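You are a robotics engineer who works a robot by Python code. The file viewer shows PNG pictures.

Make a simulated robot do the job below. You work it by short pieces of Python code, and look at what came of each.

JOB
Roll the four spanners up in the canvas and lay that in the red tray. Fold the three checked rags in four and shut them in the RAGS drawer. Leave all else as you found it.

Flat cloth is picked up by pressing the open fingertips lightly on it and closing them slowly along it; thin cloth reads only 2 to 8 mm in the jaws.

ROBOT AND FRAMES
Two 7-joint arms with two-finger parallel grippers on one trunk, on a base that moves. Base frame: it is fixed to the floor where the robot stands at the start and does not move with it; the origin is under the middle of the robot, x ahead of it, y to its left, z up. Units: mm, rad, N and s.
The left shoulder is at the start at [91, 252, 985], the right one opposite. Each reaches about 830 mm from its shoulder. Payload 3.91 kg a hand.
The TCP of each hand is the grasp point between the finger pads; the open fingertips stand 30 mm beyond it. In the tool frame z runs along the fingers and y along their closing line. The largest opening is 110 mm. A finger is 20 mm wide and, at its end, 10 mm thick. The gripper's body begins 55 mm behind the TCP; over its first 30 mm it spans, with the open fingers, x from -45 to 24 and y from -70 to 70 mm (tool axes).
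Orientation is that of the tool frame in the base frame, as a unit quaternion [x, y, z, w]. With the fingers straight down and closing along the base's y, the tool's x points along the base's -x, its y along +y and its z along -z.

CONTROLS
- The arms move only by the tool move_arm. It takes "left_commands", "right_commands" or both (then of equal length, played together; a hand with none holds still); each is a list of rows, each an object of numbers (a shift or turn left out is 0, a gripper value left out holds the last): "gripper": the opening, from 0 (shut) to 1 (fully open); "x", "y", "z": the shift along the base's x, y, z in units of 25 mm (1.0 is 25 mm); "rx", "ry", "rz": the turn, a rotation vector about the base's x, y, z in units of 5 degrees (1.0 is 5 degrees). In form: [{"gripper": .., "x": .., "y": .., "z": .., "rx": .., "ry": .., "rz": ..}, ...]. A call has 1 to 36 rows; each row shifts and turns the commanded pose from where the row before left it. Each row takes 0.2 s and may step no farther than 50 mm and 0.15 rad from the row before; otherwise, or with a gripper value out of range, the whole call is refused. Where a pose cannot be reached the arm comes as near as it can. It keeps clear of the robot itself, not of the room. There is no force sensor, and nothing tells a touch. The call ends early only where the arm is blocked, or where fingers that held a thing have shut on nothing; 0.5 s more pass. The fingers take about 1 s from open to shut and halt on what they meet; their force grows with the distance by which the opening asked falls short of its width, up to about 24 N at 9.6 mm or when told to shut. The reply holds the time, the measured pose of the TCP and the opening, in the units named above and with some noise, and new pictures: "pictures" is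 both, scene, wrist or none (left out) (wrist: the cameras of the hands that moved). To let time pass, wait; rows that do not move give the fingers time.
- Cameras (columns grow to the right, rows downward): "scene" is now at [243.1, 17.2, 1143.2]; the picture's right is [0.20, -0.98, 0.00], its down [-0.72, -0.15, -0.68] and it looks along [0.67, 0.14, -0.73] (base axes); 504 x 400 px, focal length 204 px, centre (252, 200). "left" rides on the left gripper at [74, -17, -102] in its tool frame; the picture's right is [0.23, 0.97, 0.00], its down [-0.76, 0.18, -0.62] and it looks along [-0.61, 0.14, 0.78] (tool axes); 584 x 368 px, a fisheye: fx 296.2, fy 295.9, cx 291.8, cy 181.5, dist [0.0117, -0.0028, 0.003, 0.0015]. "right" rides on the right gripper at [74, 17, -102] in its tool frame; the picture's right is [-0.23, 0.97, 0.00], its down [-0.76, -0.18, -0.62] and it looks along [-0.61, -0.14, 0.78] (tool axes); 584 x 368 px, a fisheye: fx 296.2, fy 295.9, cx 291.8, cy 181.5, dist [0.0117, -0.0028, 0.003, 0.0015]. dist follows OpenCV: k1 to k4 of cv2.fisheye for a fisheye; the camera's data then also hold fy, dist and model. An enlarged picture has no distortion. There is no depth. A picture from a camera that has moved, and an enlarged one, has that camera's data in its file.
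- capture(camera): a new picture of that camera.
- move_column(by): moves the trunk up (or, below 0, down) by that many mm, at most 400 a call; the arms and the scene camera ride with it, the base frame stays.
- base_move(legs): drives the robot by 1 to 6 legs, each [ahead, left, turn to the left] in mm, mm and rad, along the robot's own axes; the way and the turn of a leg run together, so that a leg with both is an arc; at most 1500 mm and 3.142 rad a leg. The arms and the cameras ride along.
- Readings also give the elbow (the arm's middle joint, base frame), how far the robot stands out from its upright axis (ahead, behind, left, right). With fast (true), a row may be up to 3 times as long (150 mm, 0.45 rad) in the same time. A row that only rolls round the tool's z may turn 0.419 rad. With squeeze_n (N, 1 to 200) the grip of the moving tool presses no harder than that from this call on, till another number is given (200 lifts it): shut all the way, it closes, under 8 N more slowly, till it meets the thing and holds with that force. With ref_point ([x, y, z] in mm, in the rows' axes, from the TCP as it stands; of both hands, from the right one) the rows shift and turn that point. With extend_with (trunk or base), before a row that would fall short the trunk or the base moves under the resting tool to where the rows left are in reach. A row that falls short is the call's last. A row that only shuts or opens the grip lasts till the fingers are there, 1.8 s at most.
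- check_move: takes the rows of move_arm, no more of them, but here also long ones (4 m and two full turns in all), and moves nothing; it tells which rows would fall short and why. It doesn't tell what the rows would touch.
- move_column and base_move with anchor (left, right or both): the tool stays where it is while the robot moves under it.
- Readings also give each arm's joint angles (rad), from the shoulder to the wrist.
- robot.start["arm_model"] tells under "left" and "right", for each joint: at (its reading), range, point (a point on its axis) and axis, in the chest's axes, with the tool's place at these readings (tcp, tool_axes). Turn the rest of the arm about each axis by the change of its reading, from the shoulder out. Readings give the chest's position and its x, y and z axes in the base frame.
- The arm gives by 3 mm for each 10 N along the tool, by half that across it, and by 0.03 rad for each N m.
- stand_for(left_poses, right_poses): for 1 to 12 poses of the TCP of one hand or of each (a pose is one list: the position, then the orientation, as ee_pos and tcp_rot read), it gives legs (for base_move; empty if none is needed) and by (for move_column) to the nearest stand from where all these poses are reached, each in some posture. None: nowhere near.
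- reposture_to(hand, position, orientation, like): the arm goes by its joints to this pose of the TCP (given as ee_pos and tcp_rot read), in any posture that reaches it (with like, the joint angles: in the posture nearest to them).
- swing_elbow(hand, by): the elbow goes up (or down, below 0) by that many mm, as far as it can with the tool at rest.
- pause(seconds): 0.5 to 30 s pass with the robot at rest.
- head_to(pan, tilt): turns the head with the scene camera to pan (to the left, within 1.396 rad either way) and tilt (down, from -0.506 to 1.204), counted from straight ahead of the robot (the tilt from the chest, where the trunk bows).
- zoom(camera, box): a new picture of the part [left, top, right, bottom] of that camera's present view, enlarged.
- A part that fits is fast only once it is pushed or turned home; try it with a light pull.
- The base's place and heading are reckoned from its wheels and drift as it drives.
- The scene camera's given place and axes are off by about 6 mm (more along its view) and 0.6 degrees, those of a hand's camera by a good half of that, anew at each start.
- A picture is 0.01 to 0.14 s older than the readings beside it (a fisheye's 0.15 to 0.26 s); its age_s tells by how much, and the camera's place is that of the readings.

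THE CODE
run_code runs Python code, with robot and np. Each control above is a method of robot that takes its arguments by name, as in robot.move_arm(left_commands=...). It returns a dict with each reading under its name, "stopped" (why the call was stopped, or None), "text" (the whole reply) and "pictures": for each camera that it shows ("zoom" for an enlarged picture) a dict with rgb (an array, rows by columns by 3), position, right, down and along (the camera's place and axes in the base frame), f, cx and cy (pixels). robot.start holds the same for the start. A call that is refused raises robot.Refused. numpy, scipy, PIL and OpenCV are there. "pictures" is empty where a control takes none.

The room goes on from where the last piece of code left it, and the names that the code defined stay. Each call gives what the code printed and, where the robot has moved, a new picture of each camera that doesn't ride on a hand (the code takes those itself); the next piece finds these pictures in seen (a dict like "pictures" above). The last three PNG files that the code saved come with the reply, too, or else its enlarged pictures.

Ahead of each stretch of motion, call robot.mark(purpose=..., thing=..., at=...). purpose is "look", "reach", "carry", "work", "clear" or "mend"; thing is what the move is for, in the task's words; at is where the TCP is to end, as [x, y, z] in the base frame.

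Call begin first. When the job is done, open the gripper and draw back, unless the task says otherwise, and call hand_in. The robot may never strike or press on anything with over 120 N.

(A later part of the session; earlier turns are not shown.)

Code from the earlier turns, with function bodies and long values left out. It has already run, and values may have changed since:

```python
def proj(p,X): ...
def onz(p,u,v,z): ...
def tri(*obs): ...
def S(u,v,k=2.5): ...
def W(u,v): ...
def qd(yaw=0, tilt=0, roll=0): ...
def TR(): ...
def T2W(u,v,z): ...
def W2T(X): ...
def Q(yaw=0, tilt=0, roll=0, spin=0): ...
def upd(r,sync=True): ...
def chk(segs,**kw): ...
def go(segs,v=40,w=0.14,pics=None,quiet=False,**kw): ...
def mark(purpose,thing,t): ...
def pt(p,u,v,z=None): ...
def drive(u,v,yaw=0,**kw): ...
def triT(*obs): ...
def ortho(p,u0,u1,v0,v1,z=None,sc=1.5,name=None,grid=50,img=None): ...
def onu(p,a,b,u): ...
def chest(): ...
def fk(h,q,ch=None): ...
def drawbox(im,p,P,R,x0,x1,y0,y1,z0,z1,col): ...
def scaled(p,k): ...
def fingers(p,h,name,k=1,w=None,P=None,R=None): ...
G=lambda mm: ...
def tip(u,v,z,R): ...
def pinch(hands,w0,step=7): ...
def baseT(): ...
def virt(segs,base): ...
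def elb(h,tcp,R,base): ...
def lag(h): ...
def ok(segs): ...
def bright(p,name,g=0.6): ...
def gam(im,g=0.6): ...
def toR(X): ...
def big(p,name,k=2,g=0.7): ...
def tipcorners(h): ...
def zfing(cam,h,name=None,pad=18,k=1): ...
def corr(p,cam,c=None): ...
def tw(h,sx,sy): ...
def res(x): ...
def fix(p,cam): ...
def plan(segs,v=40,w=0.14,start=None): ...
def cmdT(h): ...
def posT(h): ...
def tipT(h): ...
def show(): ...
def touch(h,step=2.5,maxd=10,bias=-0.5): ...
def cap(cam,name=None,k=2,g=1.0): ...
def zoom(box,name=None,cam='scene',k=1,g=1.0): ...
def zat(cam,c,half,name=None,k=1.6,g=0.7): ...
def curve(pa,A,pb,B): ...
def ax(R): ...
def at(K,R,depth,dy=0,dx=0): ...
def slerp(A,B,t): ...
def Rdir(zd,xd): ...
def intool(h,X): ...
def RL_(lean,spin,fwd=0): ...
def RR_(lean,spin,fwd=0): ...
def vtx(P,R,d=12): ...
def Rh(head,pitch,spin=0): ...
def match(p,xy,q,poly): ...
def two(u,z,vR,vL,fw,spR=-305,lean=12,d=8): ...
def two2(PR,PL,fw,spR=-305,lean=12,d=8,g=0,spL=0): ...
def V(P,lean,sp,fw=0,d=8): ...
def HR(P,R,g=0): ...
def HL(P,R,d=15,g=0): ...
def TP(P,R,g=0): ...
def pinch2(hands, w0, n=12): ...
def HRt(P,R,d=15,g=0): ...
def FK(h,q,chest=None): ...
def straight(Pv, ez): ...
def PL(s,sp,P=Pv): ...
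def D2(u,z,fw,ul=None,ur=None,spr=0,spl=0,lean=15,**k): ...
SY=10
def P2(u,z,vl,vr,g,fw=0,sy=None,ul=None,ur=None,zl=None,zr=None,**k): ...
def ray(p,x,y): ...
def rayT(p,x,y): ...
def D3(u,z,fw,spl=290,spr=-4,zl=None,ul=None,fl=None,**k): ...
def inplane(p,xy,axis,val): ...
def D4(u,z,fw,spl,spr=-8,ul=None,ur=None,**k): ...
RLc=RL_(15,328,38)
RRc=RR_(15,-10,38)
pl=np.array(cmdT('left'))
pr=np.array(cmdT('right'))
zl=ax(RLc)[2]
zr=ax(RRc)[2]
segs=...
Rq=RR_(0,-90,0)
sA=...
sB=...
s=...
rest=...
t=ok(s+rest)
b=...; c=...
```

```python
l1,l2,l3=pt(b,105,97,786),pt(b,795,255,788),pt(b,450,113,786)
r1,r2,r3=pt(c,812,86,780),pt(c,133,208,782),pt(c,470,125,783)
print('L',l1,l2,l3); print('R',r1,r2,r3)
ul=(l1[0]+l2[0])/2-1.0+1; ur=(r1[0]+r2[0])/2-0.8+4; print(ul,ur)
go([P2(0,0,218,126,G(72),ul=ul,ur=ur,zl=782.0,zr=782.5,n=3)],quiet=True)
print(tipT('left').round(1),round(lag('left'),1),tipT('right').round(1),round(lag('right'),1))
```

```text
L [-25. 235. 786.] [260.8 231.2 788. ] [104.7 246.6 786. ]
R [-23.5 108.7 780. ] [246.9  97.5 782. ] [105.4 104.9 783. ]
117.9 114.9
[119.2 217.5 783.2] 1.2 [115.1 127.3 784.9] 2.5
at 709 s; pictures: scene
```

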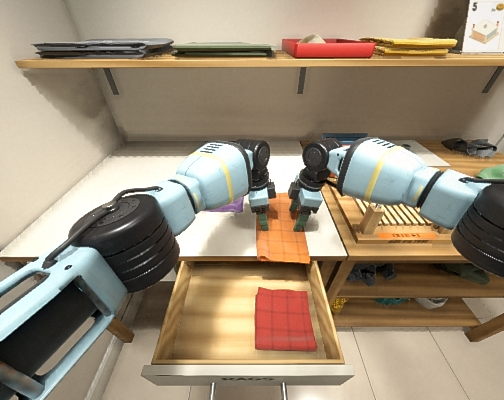

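```python
mark('work','orange rag: pinch up its middle line',tip(ur,126,783,RR_(SY,-180,0)))
go([P2(0,0,218,126,G(72),ul=ul,ur=ur,zl=781.3,zr=781.6,n=1),dict(L=(None,None,G(30)),R=(None,None,G(30)),n=3),dict(L=(None,None,G(14)),R=(None,None,G(14)),n=1),dict(L=(None,None,0),R=(None,None,0),n=1)])
b=zoom([170,20,410,230],'b.png','left',1.3,0.8); c=zoom([170,20,410,230],'c.png','right',1.3,0.6)
z0=zoom([235,180,335,275],None,'scene'); a=big(z0,'a.png',1.7,0.8)
```

```text
t 721.4  base [-546.4  243.9    0. ] out [720.0, 310.0, 320.0, 400.0]
  left tip [118.2 217.6 783.1] err [ 0.2 -0.4  1.8] w 5.2 elbow [-149.  410. 1018.] q [2.002, -0.18, -1.391, 0.44, 1.471, -1.431, -0.965]
  right tip [115.5 127.7 784.6] err [0.4 1.8 3.1] w 10.5 elbow [-146.  -79. 1028.] q [2.056, 0.311, -1.607, 0.983, 1.674, -1.367, -0.92]
at 721 s; pictures: scene, b.png, c.png, a.png
```

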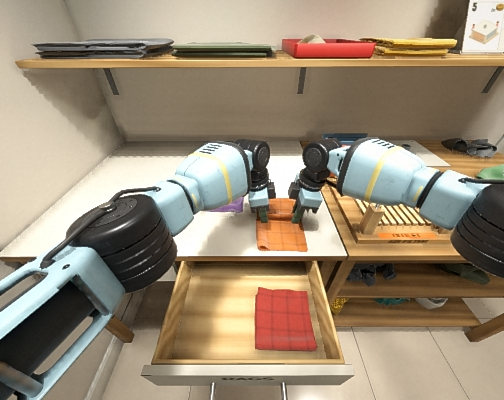

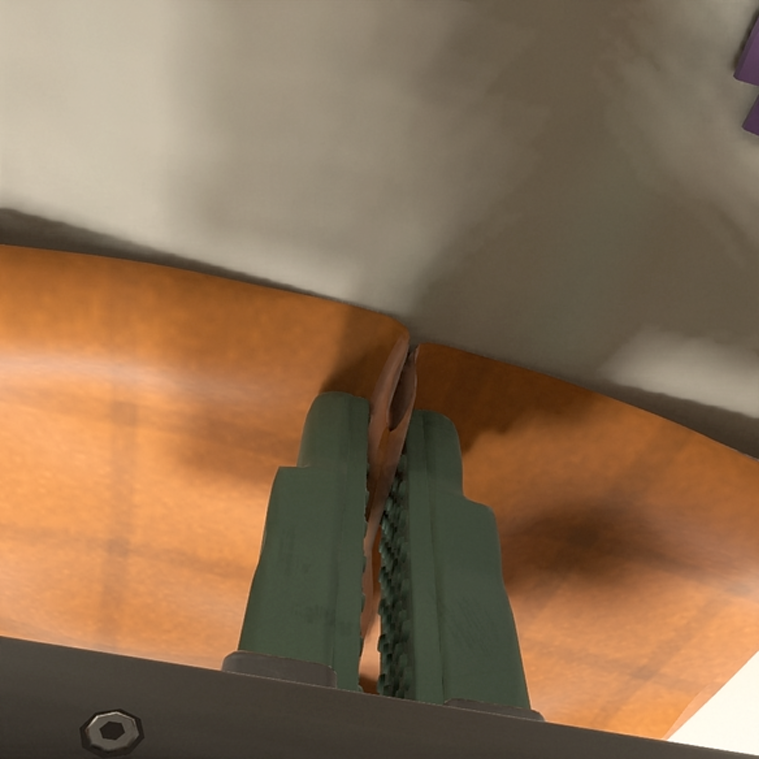

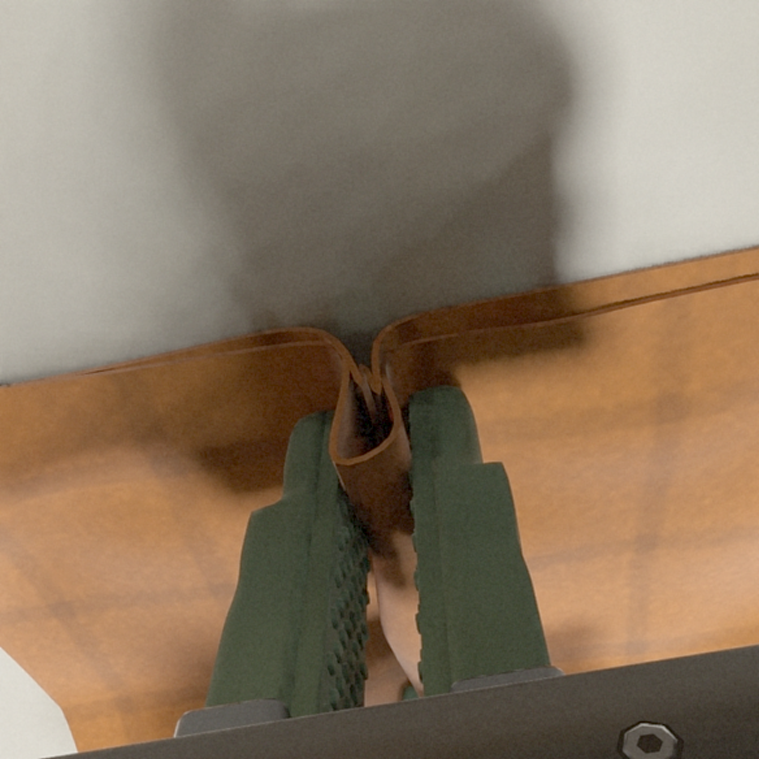

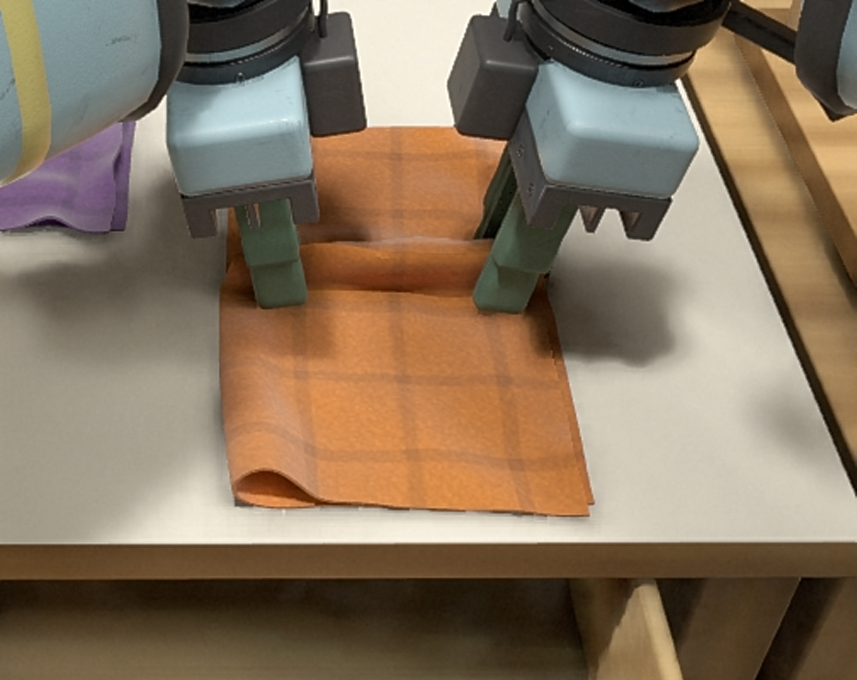

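```python
c=zoom([255,105,320,170],'c.png','right',1.3,0.55)
```

```text
at 721 s; pictures: c.png
```

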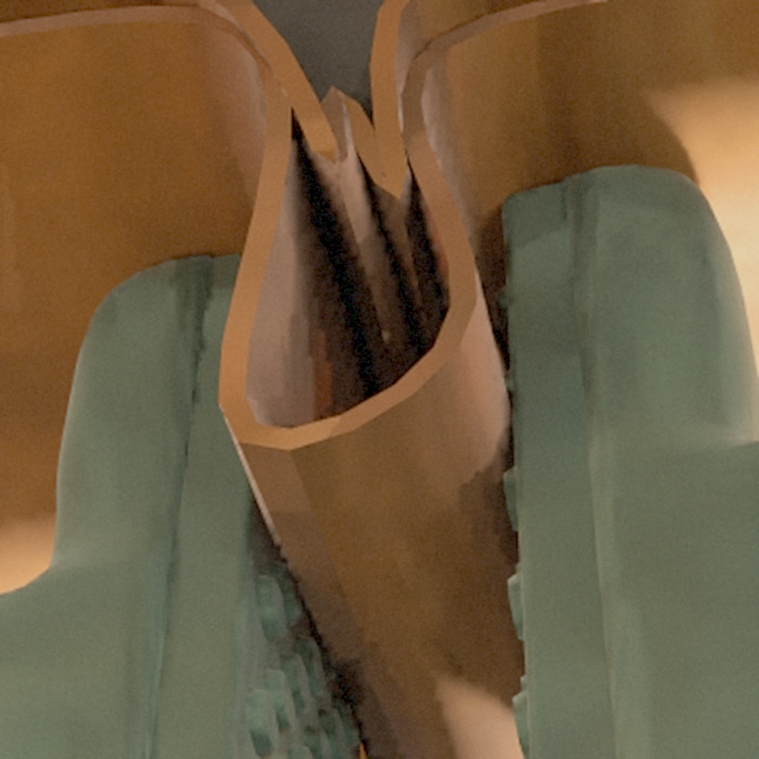

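```python
mark('carry','orange rag, folded in four: to the RAGS drawer',tip(-150,297,681,RR_(SY,-180,0)))
s=[P2(0,0,218,126,0,ul=ul,ur=ur,zl=815,zr=815,v=10),P2(0,0,218.5,125.5,0,ul=ul-5,ur=ur-4,zl=870,zr=870,v=18),P2(88,912,228.5,135.5,0,v=22)]
t=ok(s); print(t[:300])
if t.startswith('every'):
    go(s)
    b=cap('left','b.png',1.6,0.8); c=cap('right','c.png',1.6,0.8)
    z0=zoom([215,150,335,275],None,'scene'); a=big(z0,'a.png',1.7,0.8)
```

```text
every row is in reach
t 724.1  base [-546.4  243.9    0. ] out [690.0, 310.0, 310.0, 420.0]
  left tip [ 89.9 228.1 912.4] err [ 1.8 -0.3  0.4] w 5.1 elbow [-136.  471. 1075.] q [2.171, 0.007, -1.347, 0.848, 1.562, -1.623, -0.717]
  right tip [ 88.7 136.9 914. ] err [0.5 1.5 2.1] w 10.3 elbow [-152.  -98. 1091.] q [2.238, 0.37, -1.524, 1.157, 1.74, -1.559, -0.775]
at 726 s; pictures: scene, b.png, c.png, a.png
```

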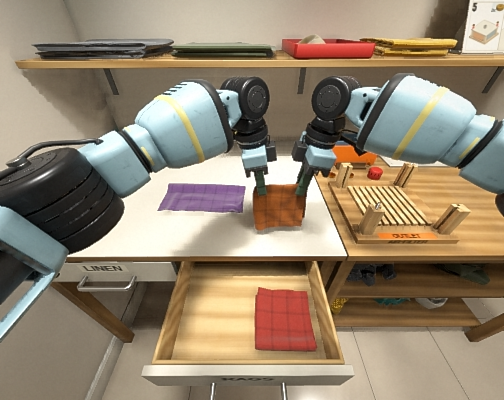

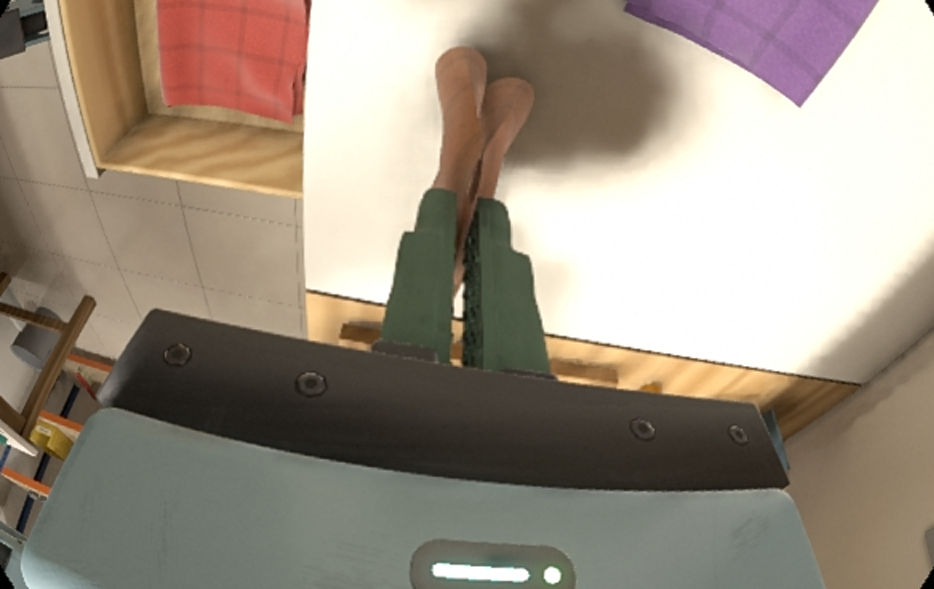

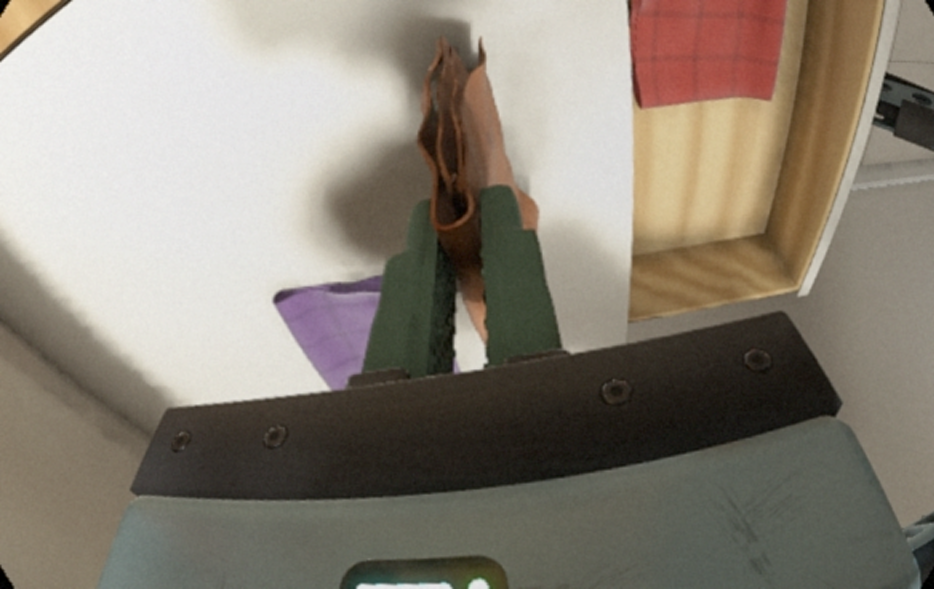

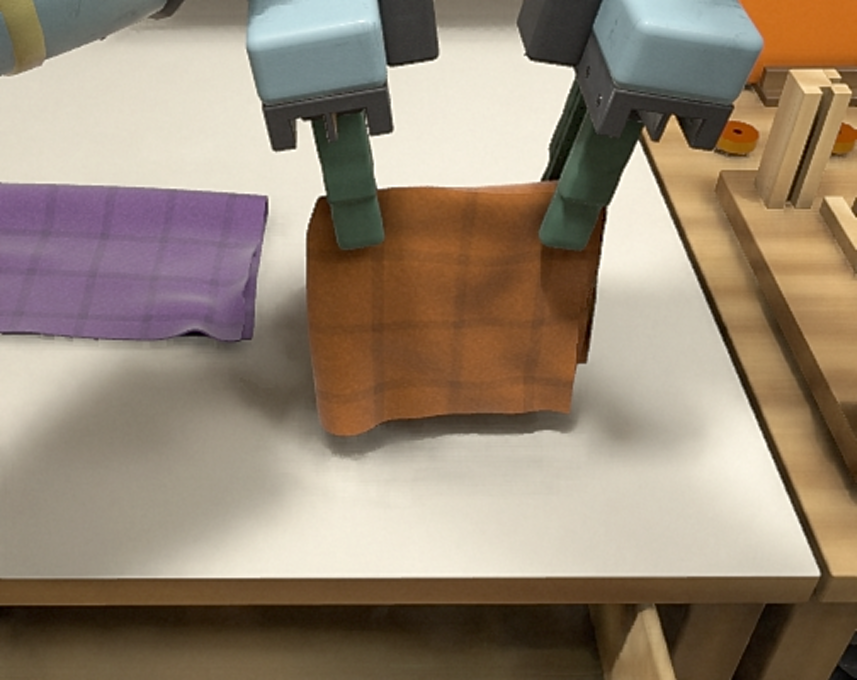

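```python
VL,VR=388,295
s=[P2(15,912,320,227,0,v=30),P2(-33,890,VL-8,VR-8,0,v=24),P2(-35,800,VL,VR,0,v=26),P2(-38,770,VL,VR,0,v=18),P2(-60,758,VL,VR,0,v=14),P2(-85,746,VL,VR,0,v=14)]
s2=[P2(-120,722,VL,VR,0,v=14),P2(-142,697,VL,VR,0,v=14),P2(-150,681,VL,VR,0,v=10),P2(-174,685,VL,VR,G(24),v=9),P2(-178,720,VL,VR,G(22),v=16)]
t=ok(s+s2); print(t[:300])
if t.startswith('every'):
    go(s)
    b=cap('left','b.png',1.6,0.8); c=cap('right','c.png',1.6,0.8)
```

```text
every row is in reach
t 731.1  base [-546.4  243.9    0. ] out [520.0, 310.0, 520.0, 350.0]
  left tip [-83.7 387.4 746.5] err [ 1.2 -0.6  0.5] w 5.1 elbow [-219.  704.  971.] q [1.791, 0.752, -1.438, 1.979, 1.354, -1.403, -0.36]
  right tip [-85.2 296.6 747.3] err [-0.2  1.7  1.4] w 10.3 elbow [-141.  -42. 1021.] q [2.047, 0.197, -1.751, 1.677, 1.47, -1.213, -0.075]
at 731 s; pictures: scene, b.png, c.png
```

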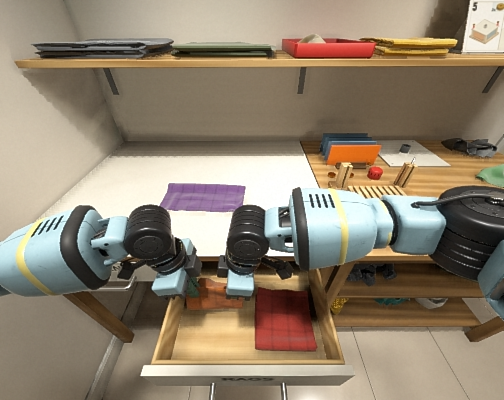

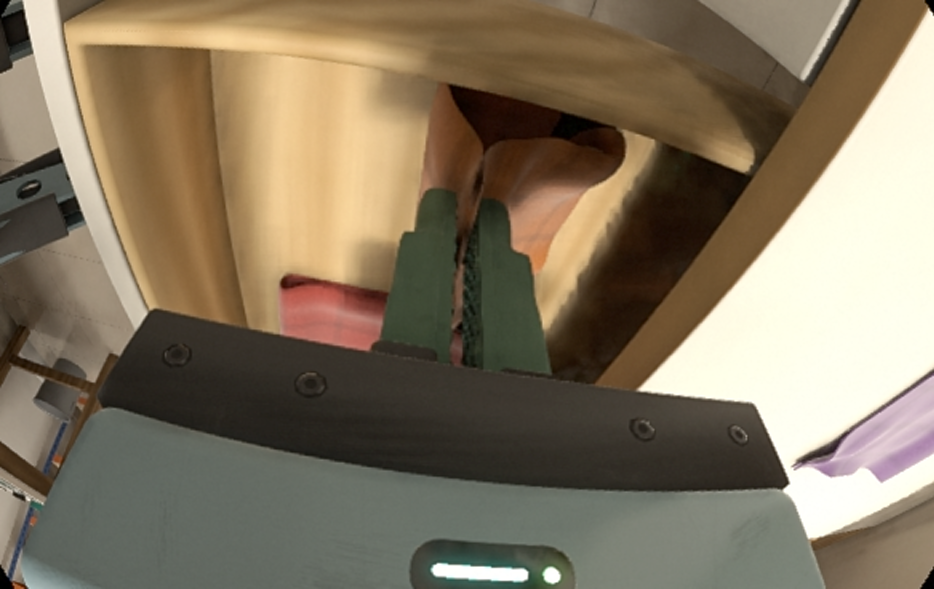

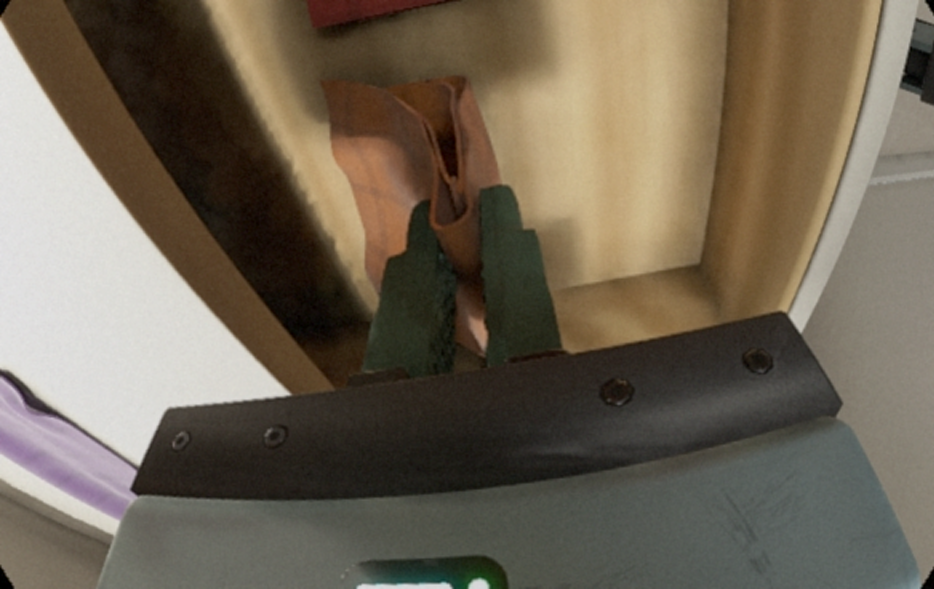

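```python
go(s2[:3],quiet=True)
s=[P2(-150,681,VL,VR,G(24),n=1),P2(-174,685,VL,VR,G(24),v=9),P2(-178,720,VL,VR,G(22),v=16),P2(-165,800,VL,VR-10,G(22),v=28),
   dict(L=TP((-60,450,865),RL_(8,215,8),G(60)),R=TP((-100,130,865),RR_(SY,-180,0),G(40)),v=36)]
t=ok(s); print(t[:300])
if t.startswith('every'):
    mark('clear','orange rag',tip(-100,130,865,RR_(SY,-180,0)))
    go(s)
    z0=zoom([140,240,350,400],None,'scene'); a=big(z0,'a.png',1.8,0.8)
    ortho(z0,-215,10,85,445,z=662,sc=2.5,name='o.png');
    z1=zoom([140,160,280,240],None,'scene'); ortho(z1,120,340,250,600,z=782,sc=2.5,name='o2.png');
```

```text
every row is in reach
t 737.5  base [-546.4  243.9    0. ] out [530.0, 310.0, 570.0, 510.0]
  left tip [-58.9 450.2 866.3] err [1.1 0.3 1.3] w 60.3 elbow [-243.  745. 1035.] q [2.009, 0.916, -1.333, 2.063, 1.497, -1.539, -1.059]
  right tip [-99.6 131.5 867.3] err [0.3 1.5 2.3] w 40.5 elbow [-202. -202. 1082.] q [2.238, 0.717, -1.613, 2.063, 1.686, -1.386, -0.232]
at 737 s; pictures: scene, a.png, o.png, o2.png
```

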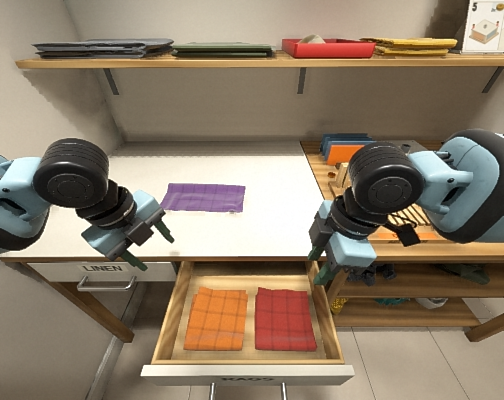

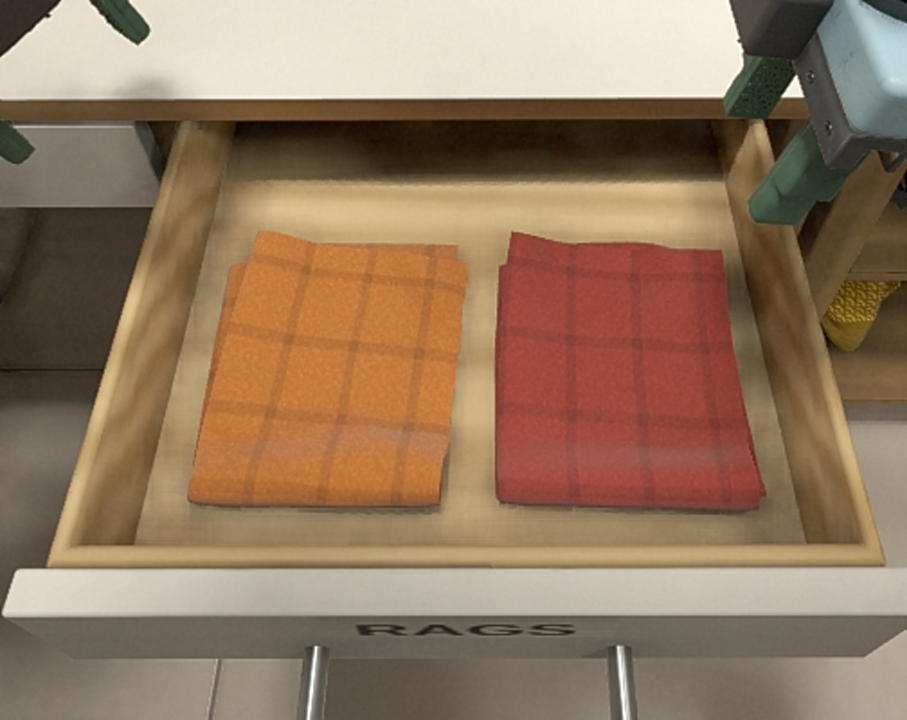

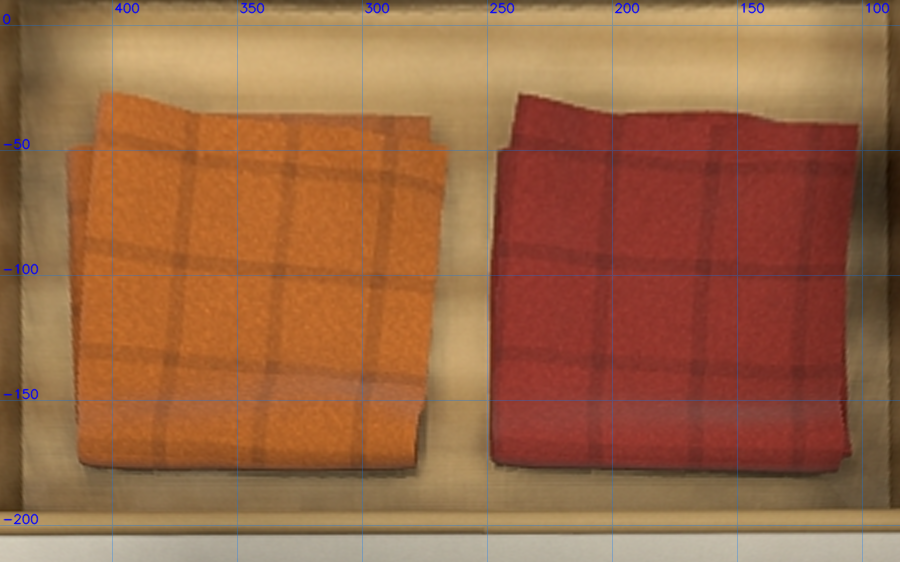

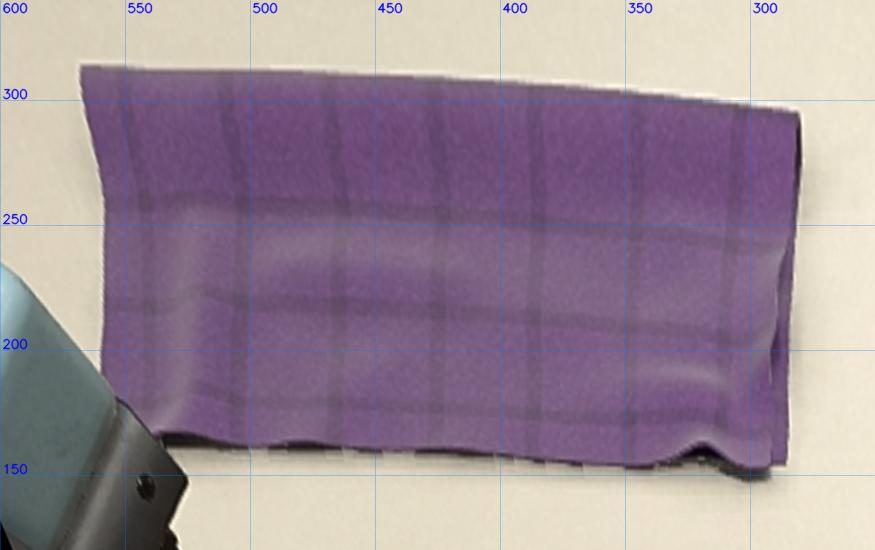

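```python
def EP(u,v,z,sp,fw,**k):
    R=RL_(0,sp,fw); x=ax(R)[0]; return dict(L=TP(tuple(np.array([u,v,z])+10*x),R,1),**k)
print(ax(RL_(0,272.7,20)).round(2))
ze=779.6
sA=[dict(L=TP((170,428,835),RL_(2,268,18),G(105))),EP(213,422,793,272.7,20,v=18),EP(213,422,ze,272.7,20,v=6)]
sB=[EP(150,375,ze,272.7,9),EP(97,335,ze,272.7,0),dict(L=TP((108,305,ze),RL_(0,240,0),1)),dict(L=TP((109,280,ze),RL_(0,210,0),1)),dict(L=TP((110,262,ze),RL_(0,180,0),1))]
t=ok(sA+sB); print(t[:400])
if t.startswith('every'):
    mark('reach','purple rag: middle of the strip',tip(222,422,783,RL_(0,272.7,20)))
    go(sA[:2],v=32,quiet=True); print('bias',round(lag('left'),1))
    go(sA[2:]); print(round(lag('left'),1))
    b=cap('left','b.png',1.6,0.8)
```

```text
[[ 0.94 -0.05  0.34]
 [-0.04 -1.   -0.02]
 [ 0.34  0.   -0.94]]
Traceback (most recent call last):
  File "code289", line 5, in <module>
    sA=[dict(L=TP((170,428,835),RL_(2,268,18),G(105))),EP(213,422,793,272.7,20,v=18),EP(213,422,ze,272.7,20,v=6)]
                                                       ~~^^^^^^^^^^^^^^^^^^^^^^^^^^^
TypeError: EP() got multiple values for argument 'v'
at 737 s; pictures: none, as the robot has not moved
```

```python
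def EP(uu,vv,z,sp,fw,**k):
    R=RL_(0,sp,fw); x=ax(R)[0]; return dict(L=TP(tuple(np.array([uu,vv,z])+10*x),R,1),**k)
ze=779.6
sA=[dict(L=TP((170,428,835),RL_(2,268,18),G(105))),EP(213,422,793,272.7,20,v=18),EP(213,422,ze,272.7,20,v=6)]
sB=[EP(150,375,ze,272.7,9),EP(97,335,ze,272.7,0),dict(L=TP((108,305,ze),RL_(0,240,0),1)),dict(L=TP((109,280,ze),RL_(0,210,0),1)),dict(L=TP((110,262,ze),RL_(0,180,0),1))]
t=ok(sA+sB); print(t[:400])
if t.startswith('every'):
    mark('reach','purple rag: middle of the strip',tip(222,422,783,RL_(0,272.7,20)))
    go(sA[:2],v=32,quiet=True); print('bias',round(lag('left'),1))
    go(sA[2:]); print(round(lag('left'),1))
    b=cap('left','b.png',1.6,0.8)
```

```text
every row is in reach
bias 0.3
t 741.2  base [-546.4  243.9    0. ] out [820.0, 310.0, 350.0, 510.0]
  left tip [222.8 421.3 785.2] err [ 0.5 -0.1  2.2] w 107.6 elbow [-139.  533. 1014.] q [2.002, 0.194, -1.468, 0.658, 1.267, -1.201, -2.693]
  right tip [-99.9 131.2 867.1] err [0.  1.2 2.1] w 40.5 elbow [-201. -202. 1082.] q [2.238, 0.717, -1.613, 2.063, 1.686, -1.386, -0.23]
2.2
at 741 s; pictures: scene, b.png
```

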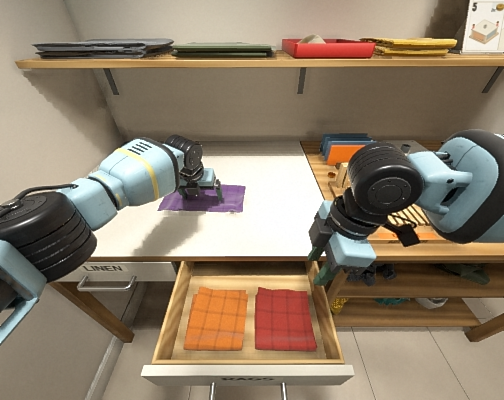

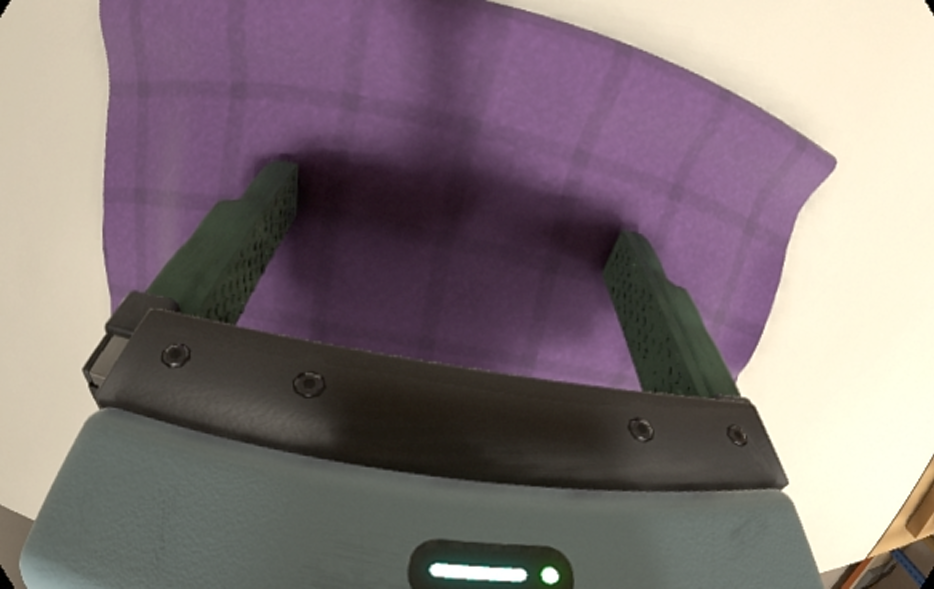

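```python
mark('work','purple rag: draw it near and turn it for the second fold',tip(110,262,780,RL_(0,180,0)))
go(sB[:2],v=14,w=0.08); print(round(lag('left'),1))
b=cap('left','b.png',1.6,0.8)
z1=zoom([140,160,320,280],None,'scene'); a=big(z1,'a.png',1.8,0.8)
```

```text
t 743.8  base [-546.4  243.9    0. ] out [750.0, 310.0, 350.0, 510.0]
  left tip [108.  335.2 781.9] err [0.7 0.6 2.3] w 107.7 elbow [-139.  523. 1014.] q [2.002, 0.164, -1.477, 0.916, 1.414, -1.539, -2.435]
  right tip [-99.8 131.3 866.9] err [0.2 1.3 2. ] w 40.5 elbow [-201. -202. 1082.] q [2.238, 0.717, -1.613, 2.063, 1.686, -1.386, -0.23]
2.3
at 744 s; pictures: scene, b.png, a.png
```

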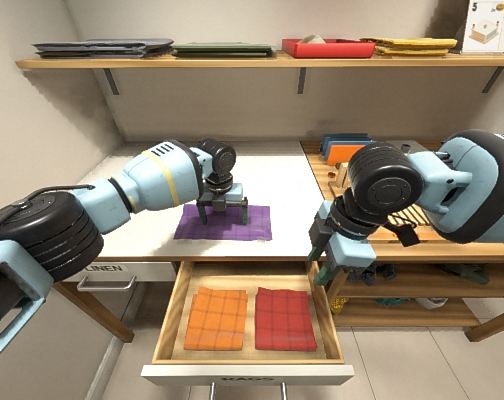

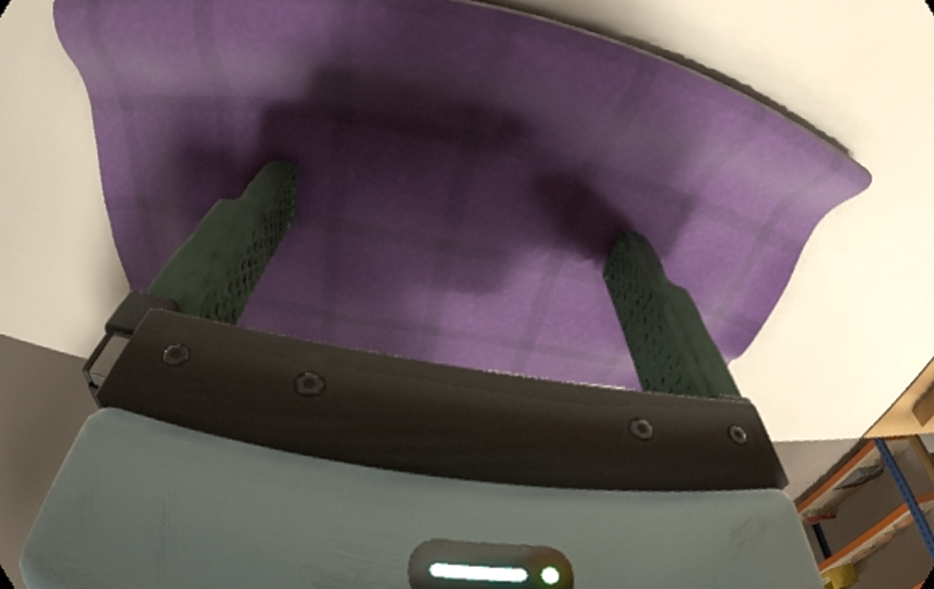

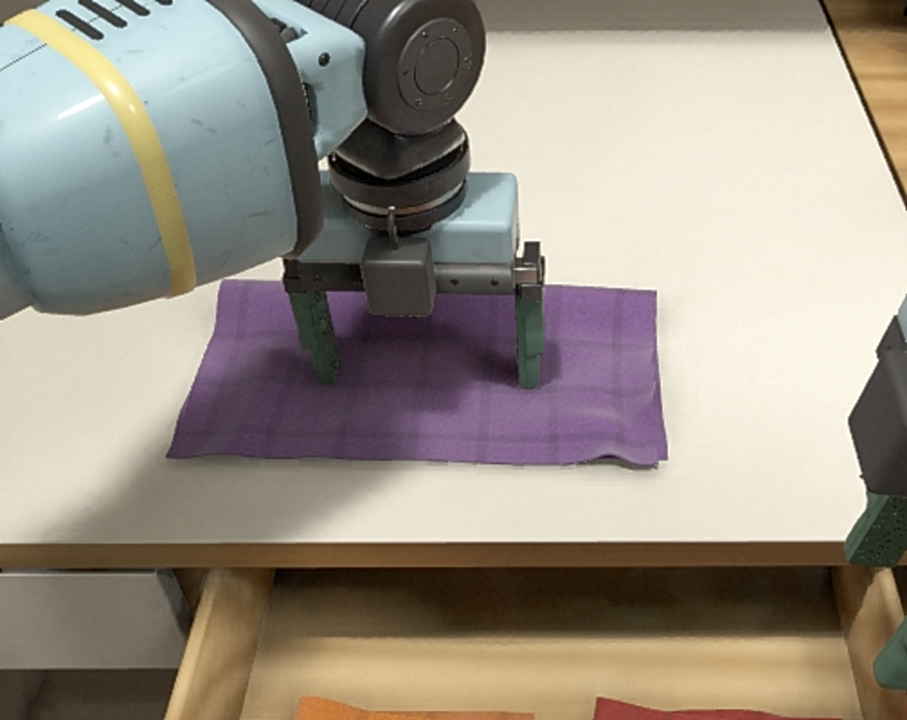

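```python
t=ok(sB[2:]); print(t[:200])
if t.startswith('every'):
    go(sB[2:],v=10,w=0.11); print(round(lag('left'),1))
    b=cap('left','b.png',1.6,0.8)
    z0=zoom([160,160,340,290],None,'scene'); a=big(z0,'a.png',1.9,0.8)
    ortho(z0,-60,300,140,400,z=782,sc=2.2,name='o.png');
```

```text
every row is in reach
t 747.5  base [-546.4  243.9    0. ] out [720.0, 310.0, 310.0, 510.0]
  left tip [110.6 262.  781.6] err [0.4 0.1 2. ] w 107.7 elbow [-142.  439. 1013.] q [1.993, -0.086, -1.407, 0.63, 1.337, -1.55, -0.864]
  right tip [-99.8 131.3 866.9] err [0.2 1.3 2. ] w 40.5 elbow [-201. -202. 1082.] q [2.239, 0.717, -1.611, 2.063, 1.686, -1.388, -0.23]
2.0
at 747 s; pictures: scene, b.png, a.png, o.png
```

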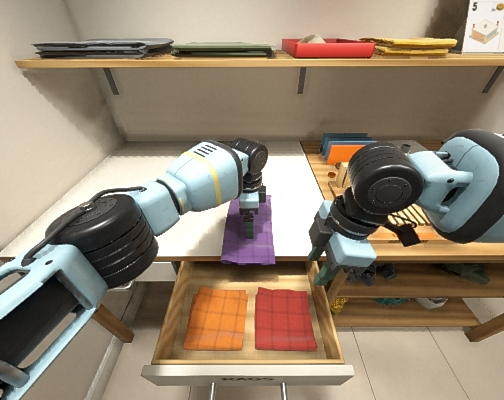

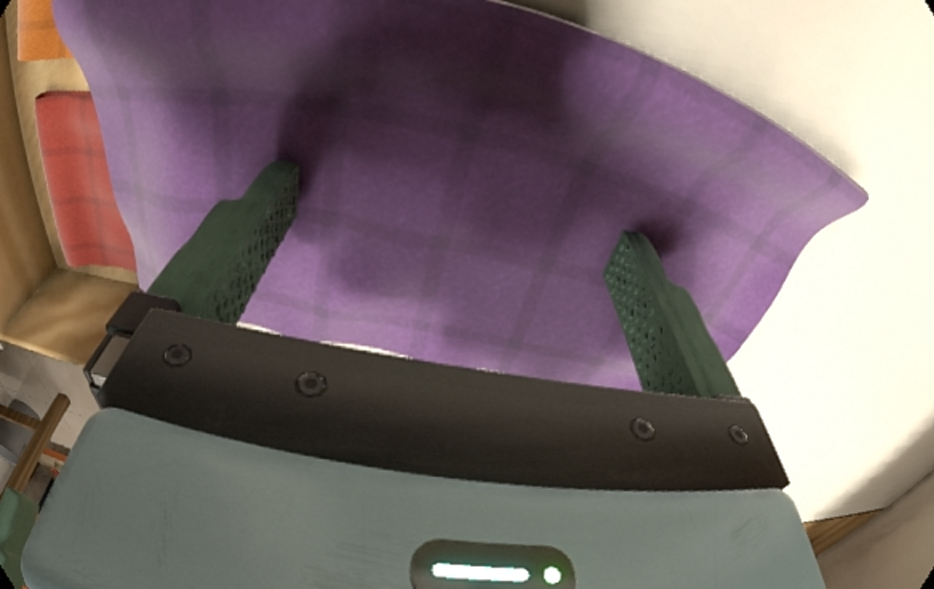

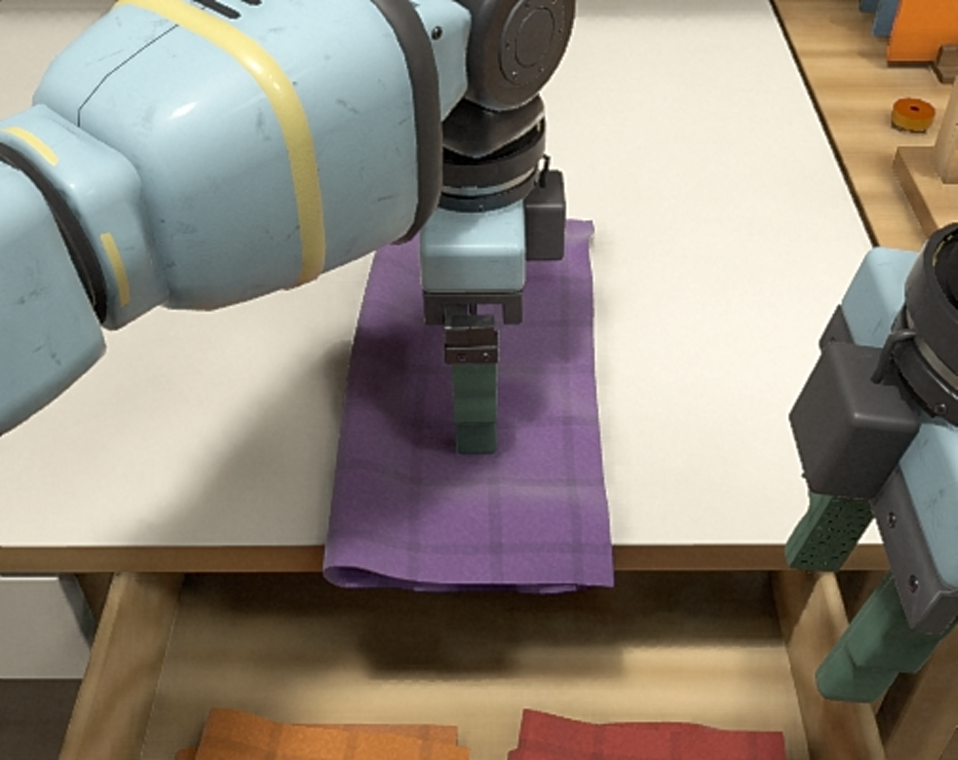

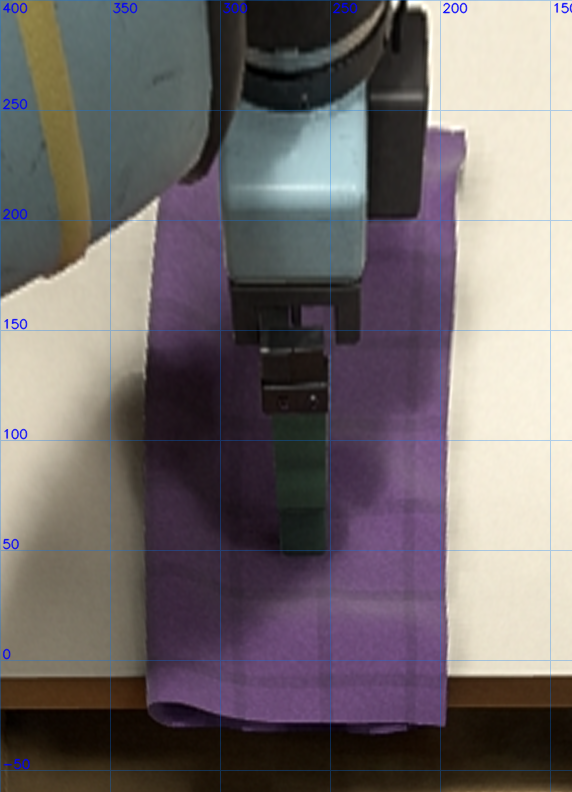

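```python
s=[dict(L=TP((110,264,802),RL_(1,180,0),1),R=TP((-50,140,858),RR_(SY,-180,0),G(55))),
   dict(L=TP((111,311,806),RL_(SY,180,0),G(72)),R=TP((75,185,830),RR_(SY,-180,0),G(70))),
   P2(0,802,311,217,G(72),ul=111,ur=108)]
rest=[P2(109,783,311,217,G(72)),P2(100,912,311,217,0)]
t=ok(s+rest); print(t[:400])
if t.startswith('every'):
    mark('reach','purple rag: both ends of its middle line',tip(108,217,783,RR_(SY,-180,0)))
    go(s,v=30)
    b=cap('left','b.png',1.6,0.7); c=cap('right','c.png',1.6,0.7)
```

```text
every row is in reach
t 749.9  base [-546.4  243.8    0. ] out [710.0, 310.0, 360.0, 330.0]
  left tip [111.5 310.9 801.9] err [ 0.4 -0.2 -0. ] w 72.3 elbow [-140.  529. 1008.] q [1.97, 0.182, -1.339, 0.927, 1.44, -1.513, -0.853]
  right tip [107.9 218.2 803.3] err [-0.1  1.3  1.4] w 72.7 elbow [-137.  -13. 1036.] q [2.079, 0.11, -1.595, 0.876, 1.67, -1.389, -0.822]
at 750 s; pictures: scene, b.png, c.png
```

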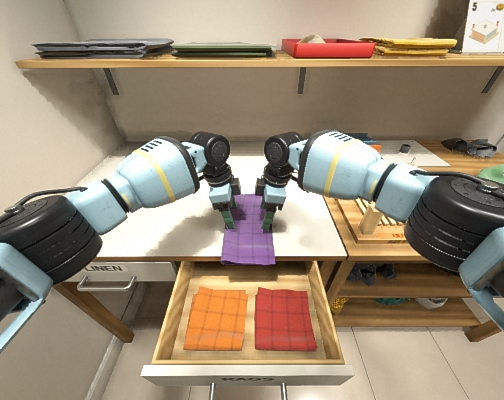

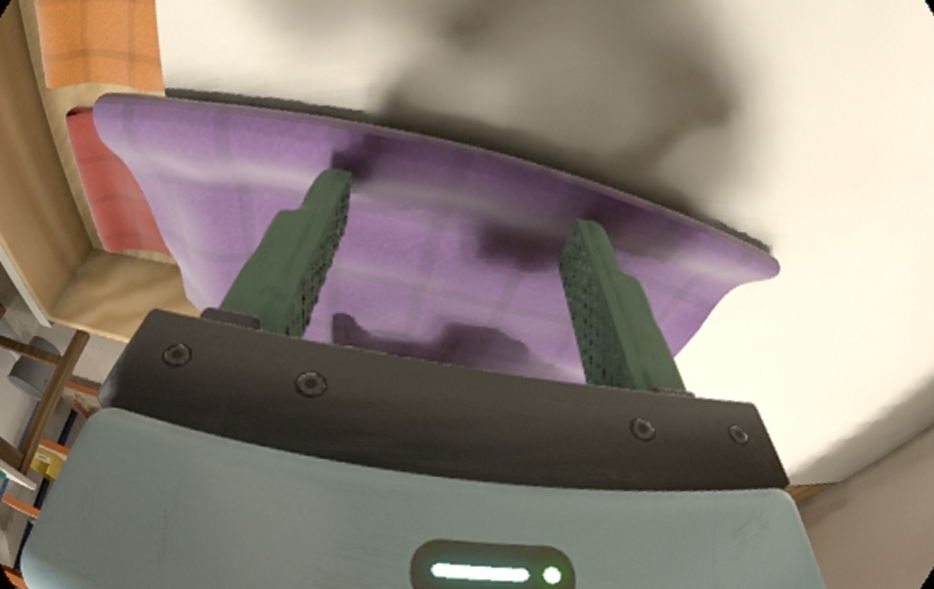

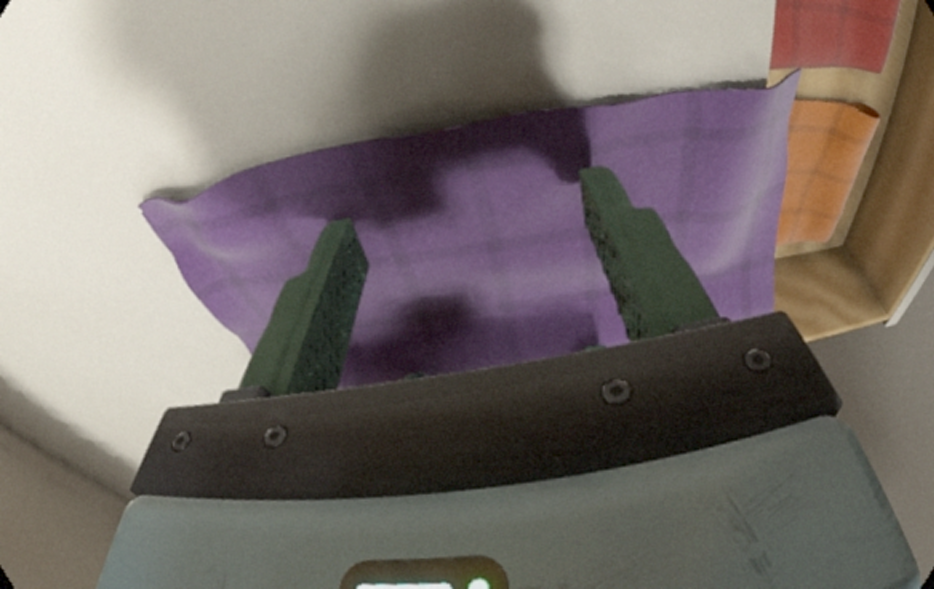

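```python
l1,l2,l3=pt(b,95,103,785),pt(b,779,266,787),pt(b,450,140,786)
r1,r2,r3=pt(c,799,70,776),pt(c,140,207,783),pt(c,470,124,783)
print('L',l1,l2,l3); print('R',r1,r2,r3)
z0=zoom([210,235,290,275],None,'scene'); a=big(z0,'a.png',1.9,0.6)
c2=zoom([180,20,400,150],'c.png','right',1.6,0.5)
```

```text
L [-34.7 326.3 785. ] [256.1 313.6 787. ] [102.9 330.1 786. ]
R [-23.3 194.5 776. ] [237.5 188.7 783. ] [101.4 195.4 783. ]
at 750 s; pictures: a.png, c.png
```

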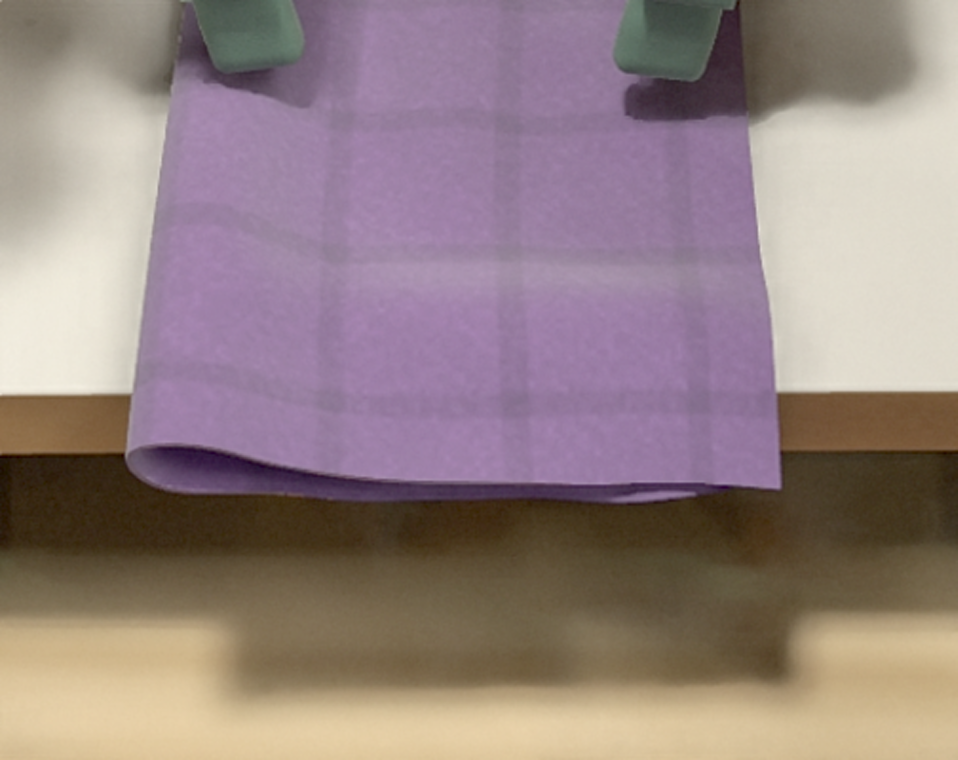

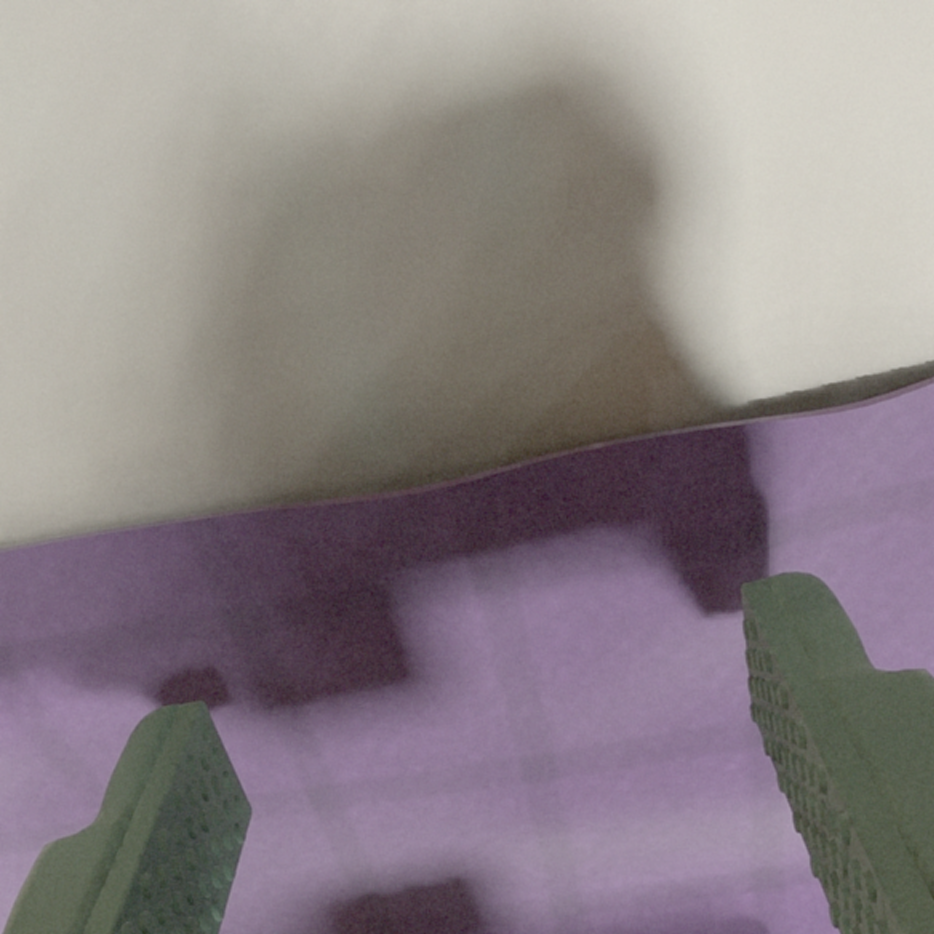

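```python
ul,ur=111,108.5
s=[P2(0,0,308,219.5,G(72),ul=ul,ur=ur,zl=781.5,zr=782.0,n=3)]
t=ok(s); print(t[:200])
if t.startswith('every'):
    go(s,quiet=True)
    print(tipT('left').round(1),round(lag('left'),1),tipT('right').round(1),round(lag('right'),1))
    if lag('left')>1.2 and lag('right')>2.3:
        mark('work','purple rag: pinch up its middle line',tip(ur,219.5,783,RR_(SY,-180,0)))
        go([dict(L=(None,None,G(30)),R=(None,None,G(30)),n=3)])
    b=zoom([170,20,410,230],'b.png','left',1.3,0.7); c=zoom([170,20,410,230],'c.png','right',1.3,0.5)
```

```text
every row is in reach
[111.7 308.  782.7] 1.3 [108.6 220.3 784.9] 3.0
t 757.8  base [-546.4  243.9    0. ] out [710.0, 310.0, 350.0, 320.0]
  left tip [111.2 308.  782.8] err [ 0.  -0.1  1.4] w 30.2 elbow [-141.  526.  998.] q [1.941, 0.169, -1.342, 0.909, 1.422, -1.485, -0.857]
  right tip [108.2 220.7 785. ] err [-0.3  1.2  3. ] w 30.4 elbow [-138.   -8. 1029.] q [2.063, 0.094, -1.63, 0.848, 1.688, -1.351, -0.836]
at 758 s; pictures: scene, b.png, c.png
```

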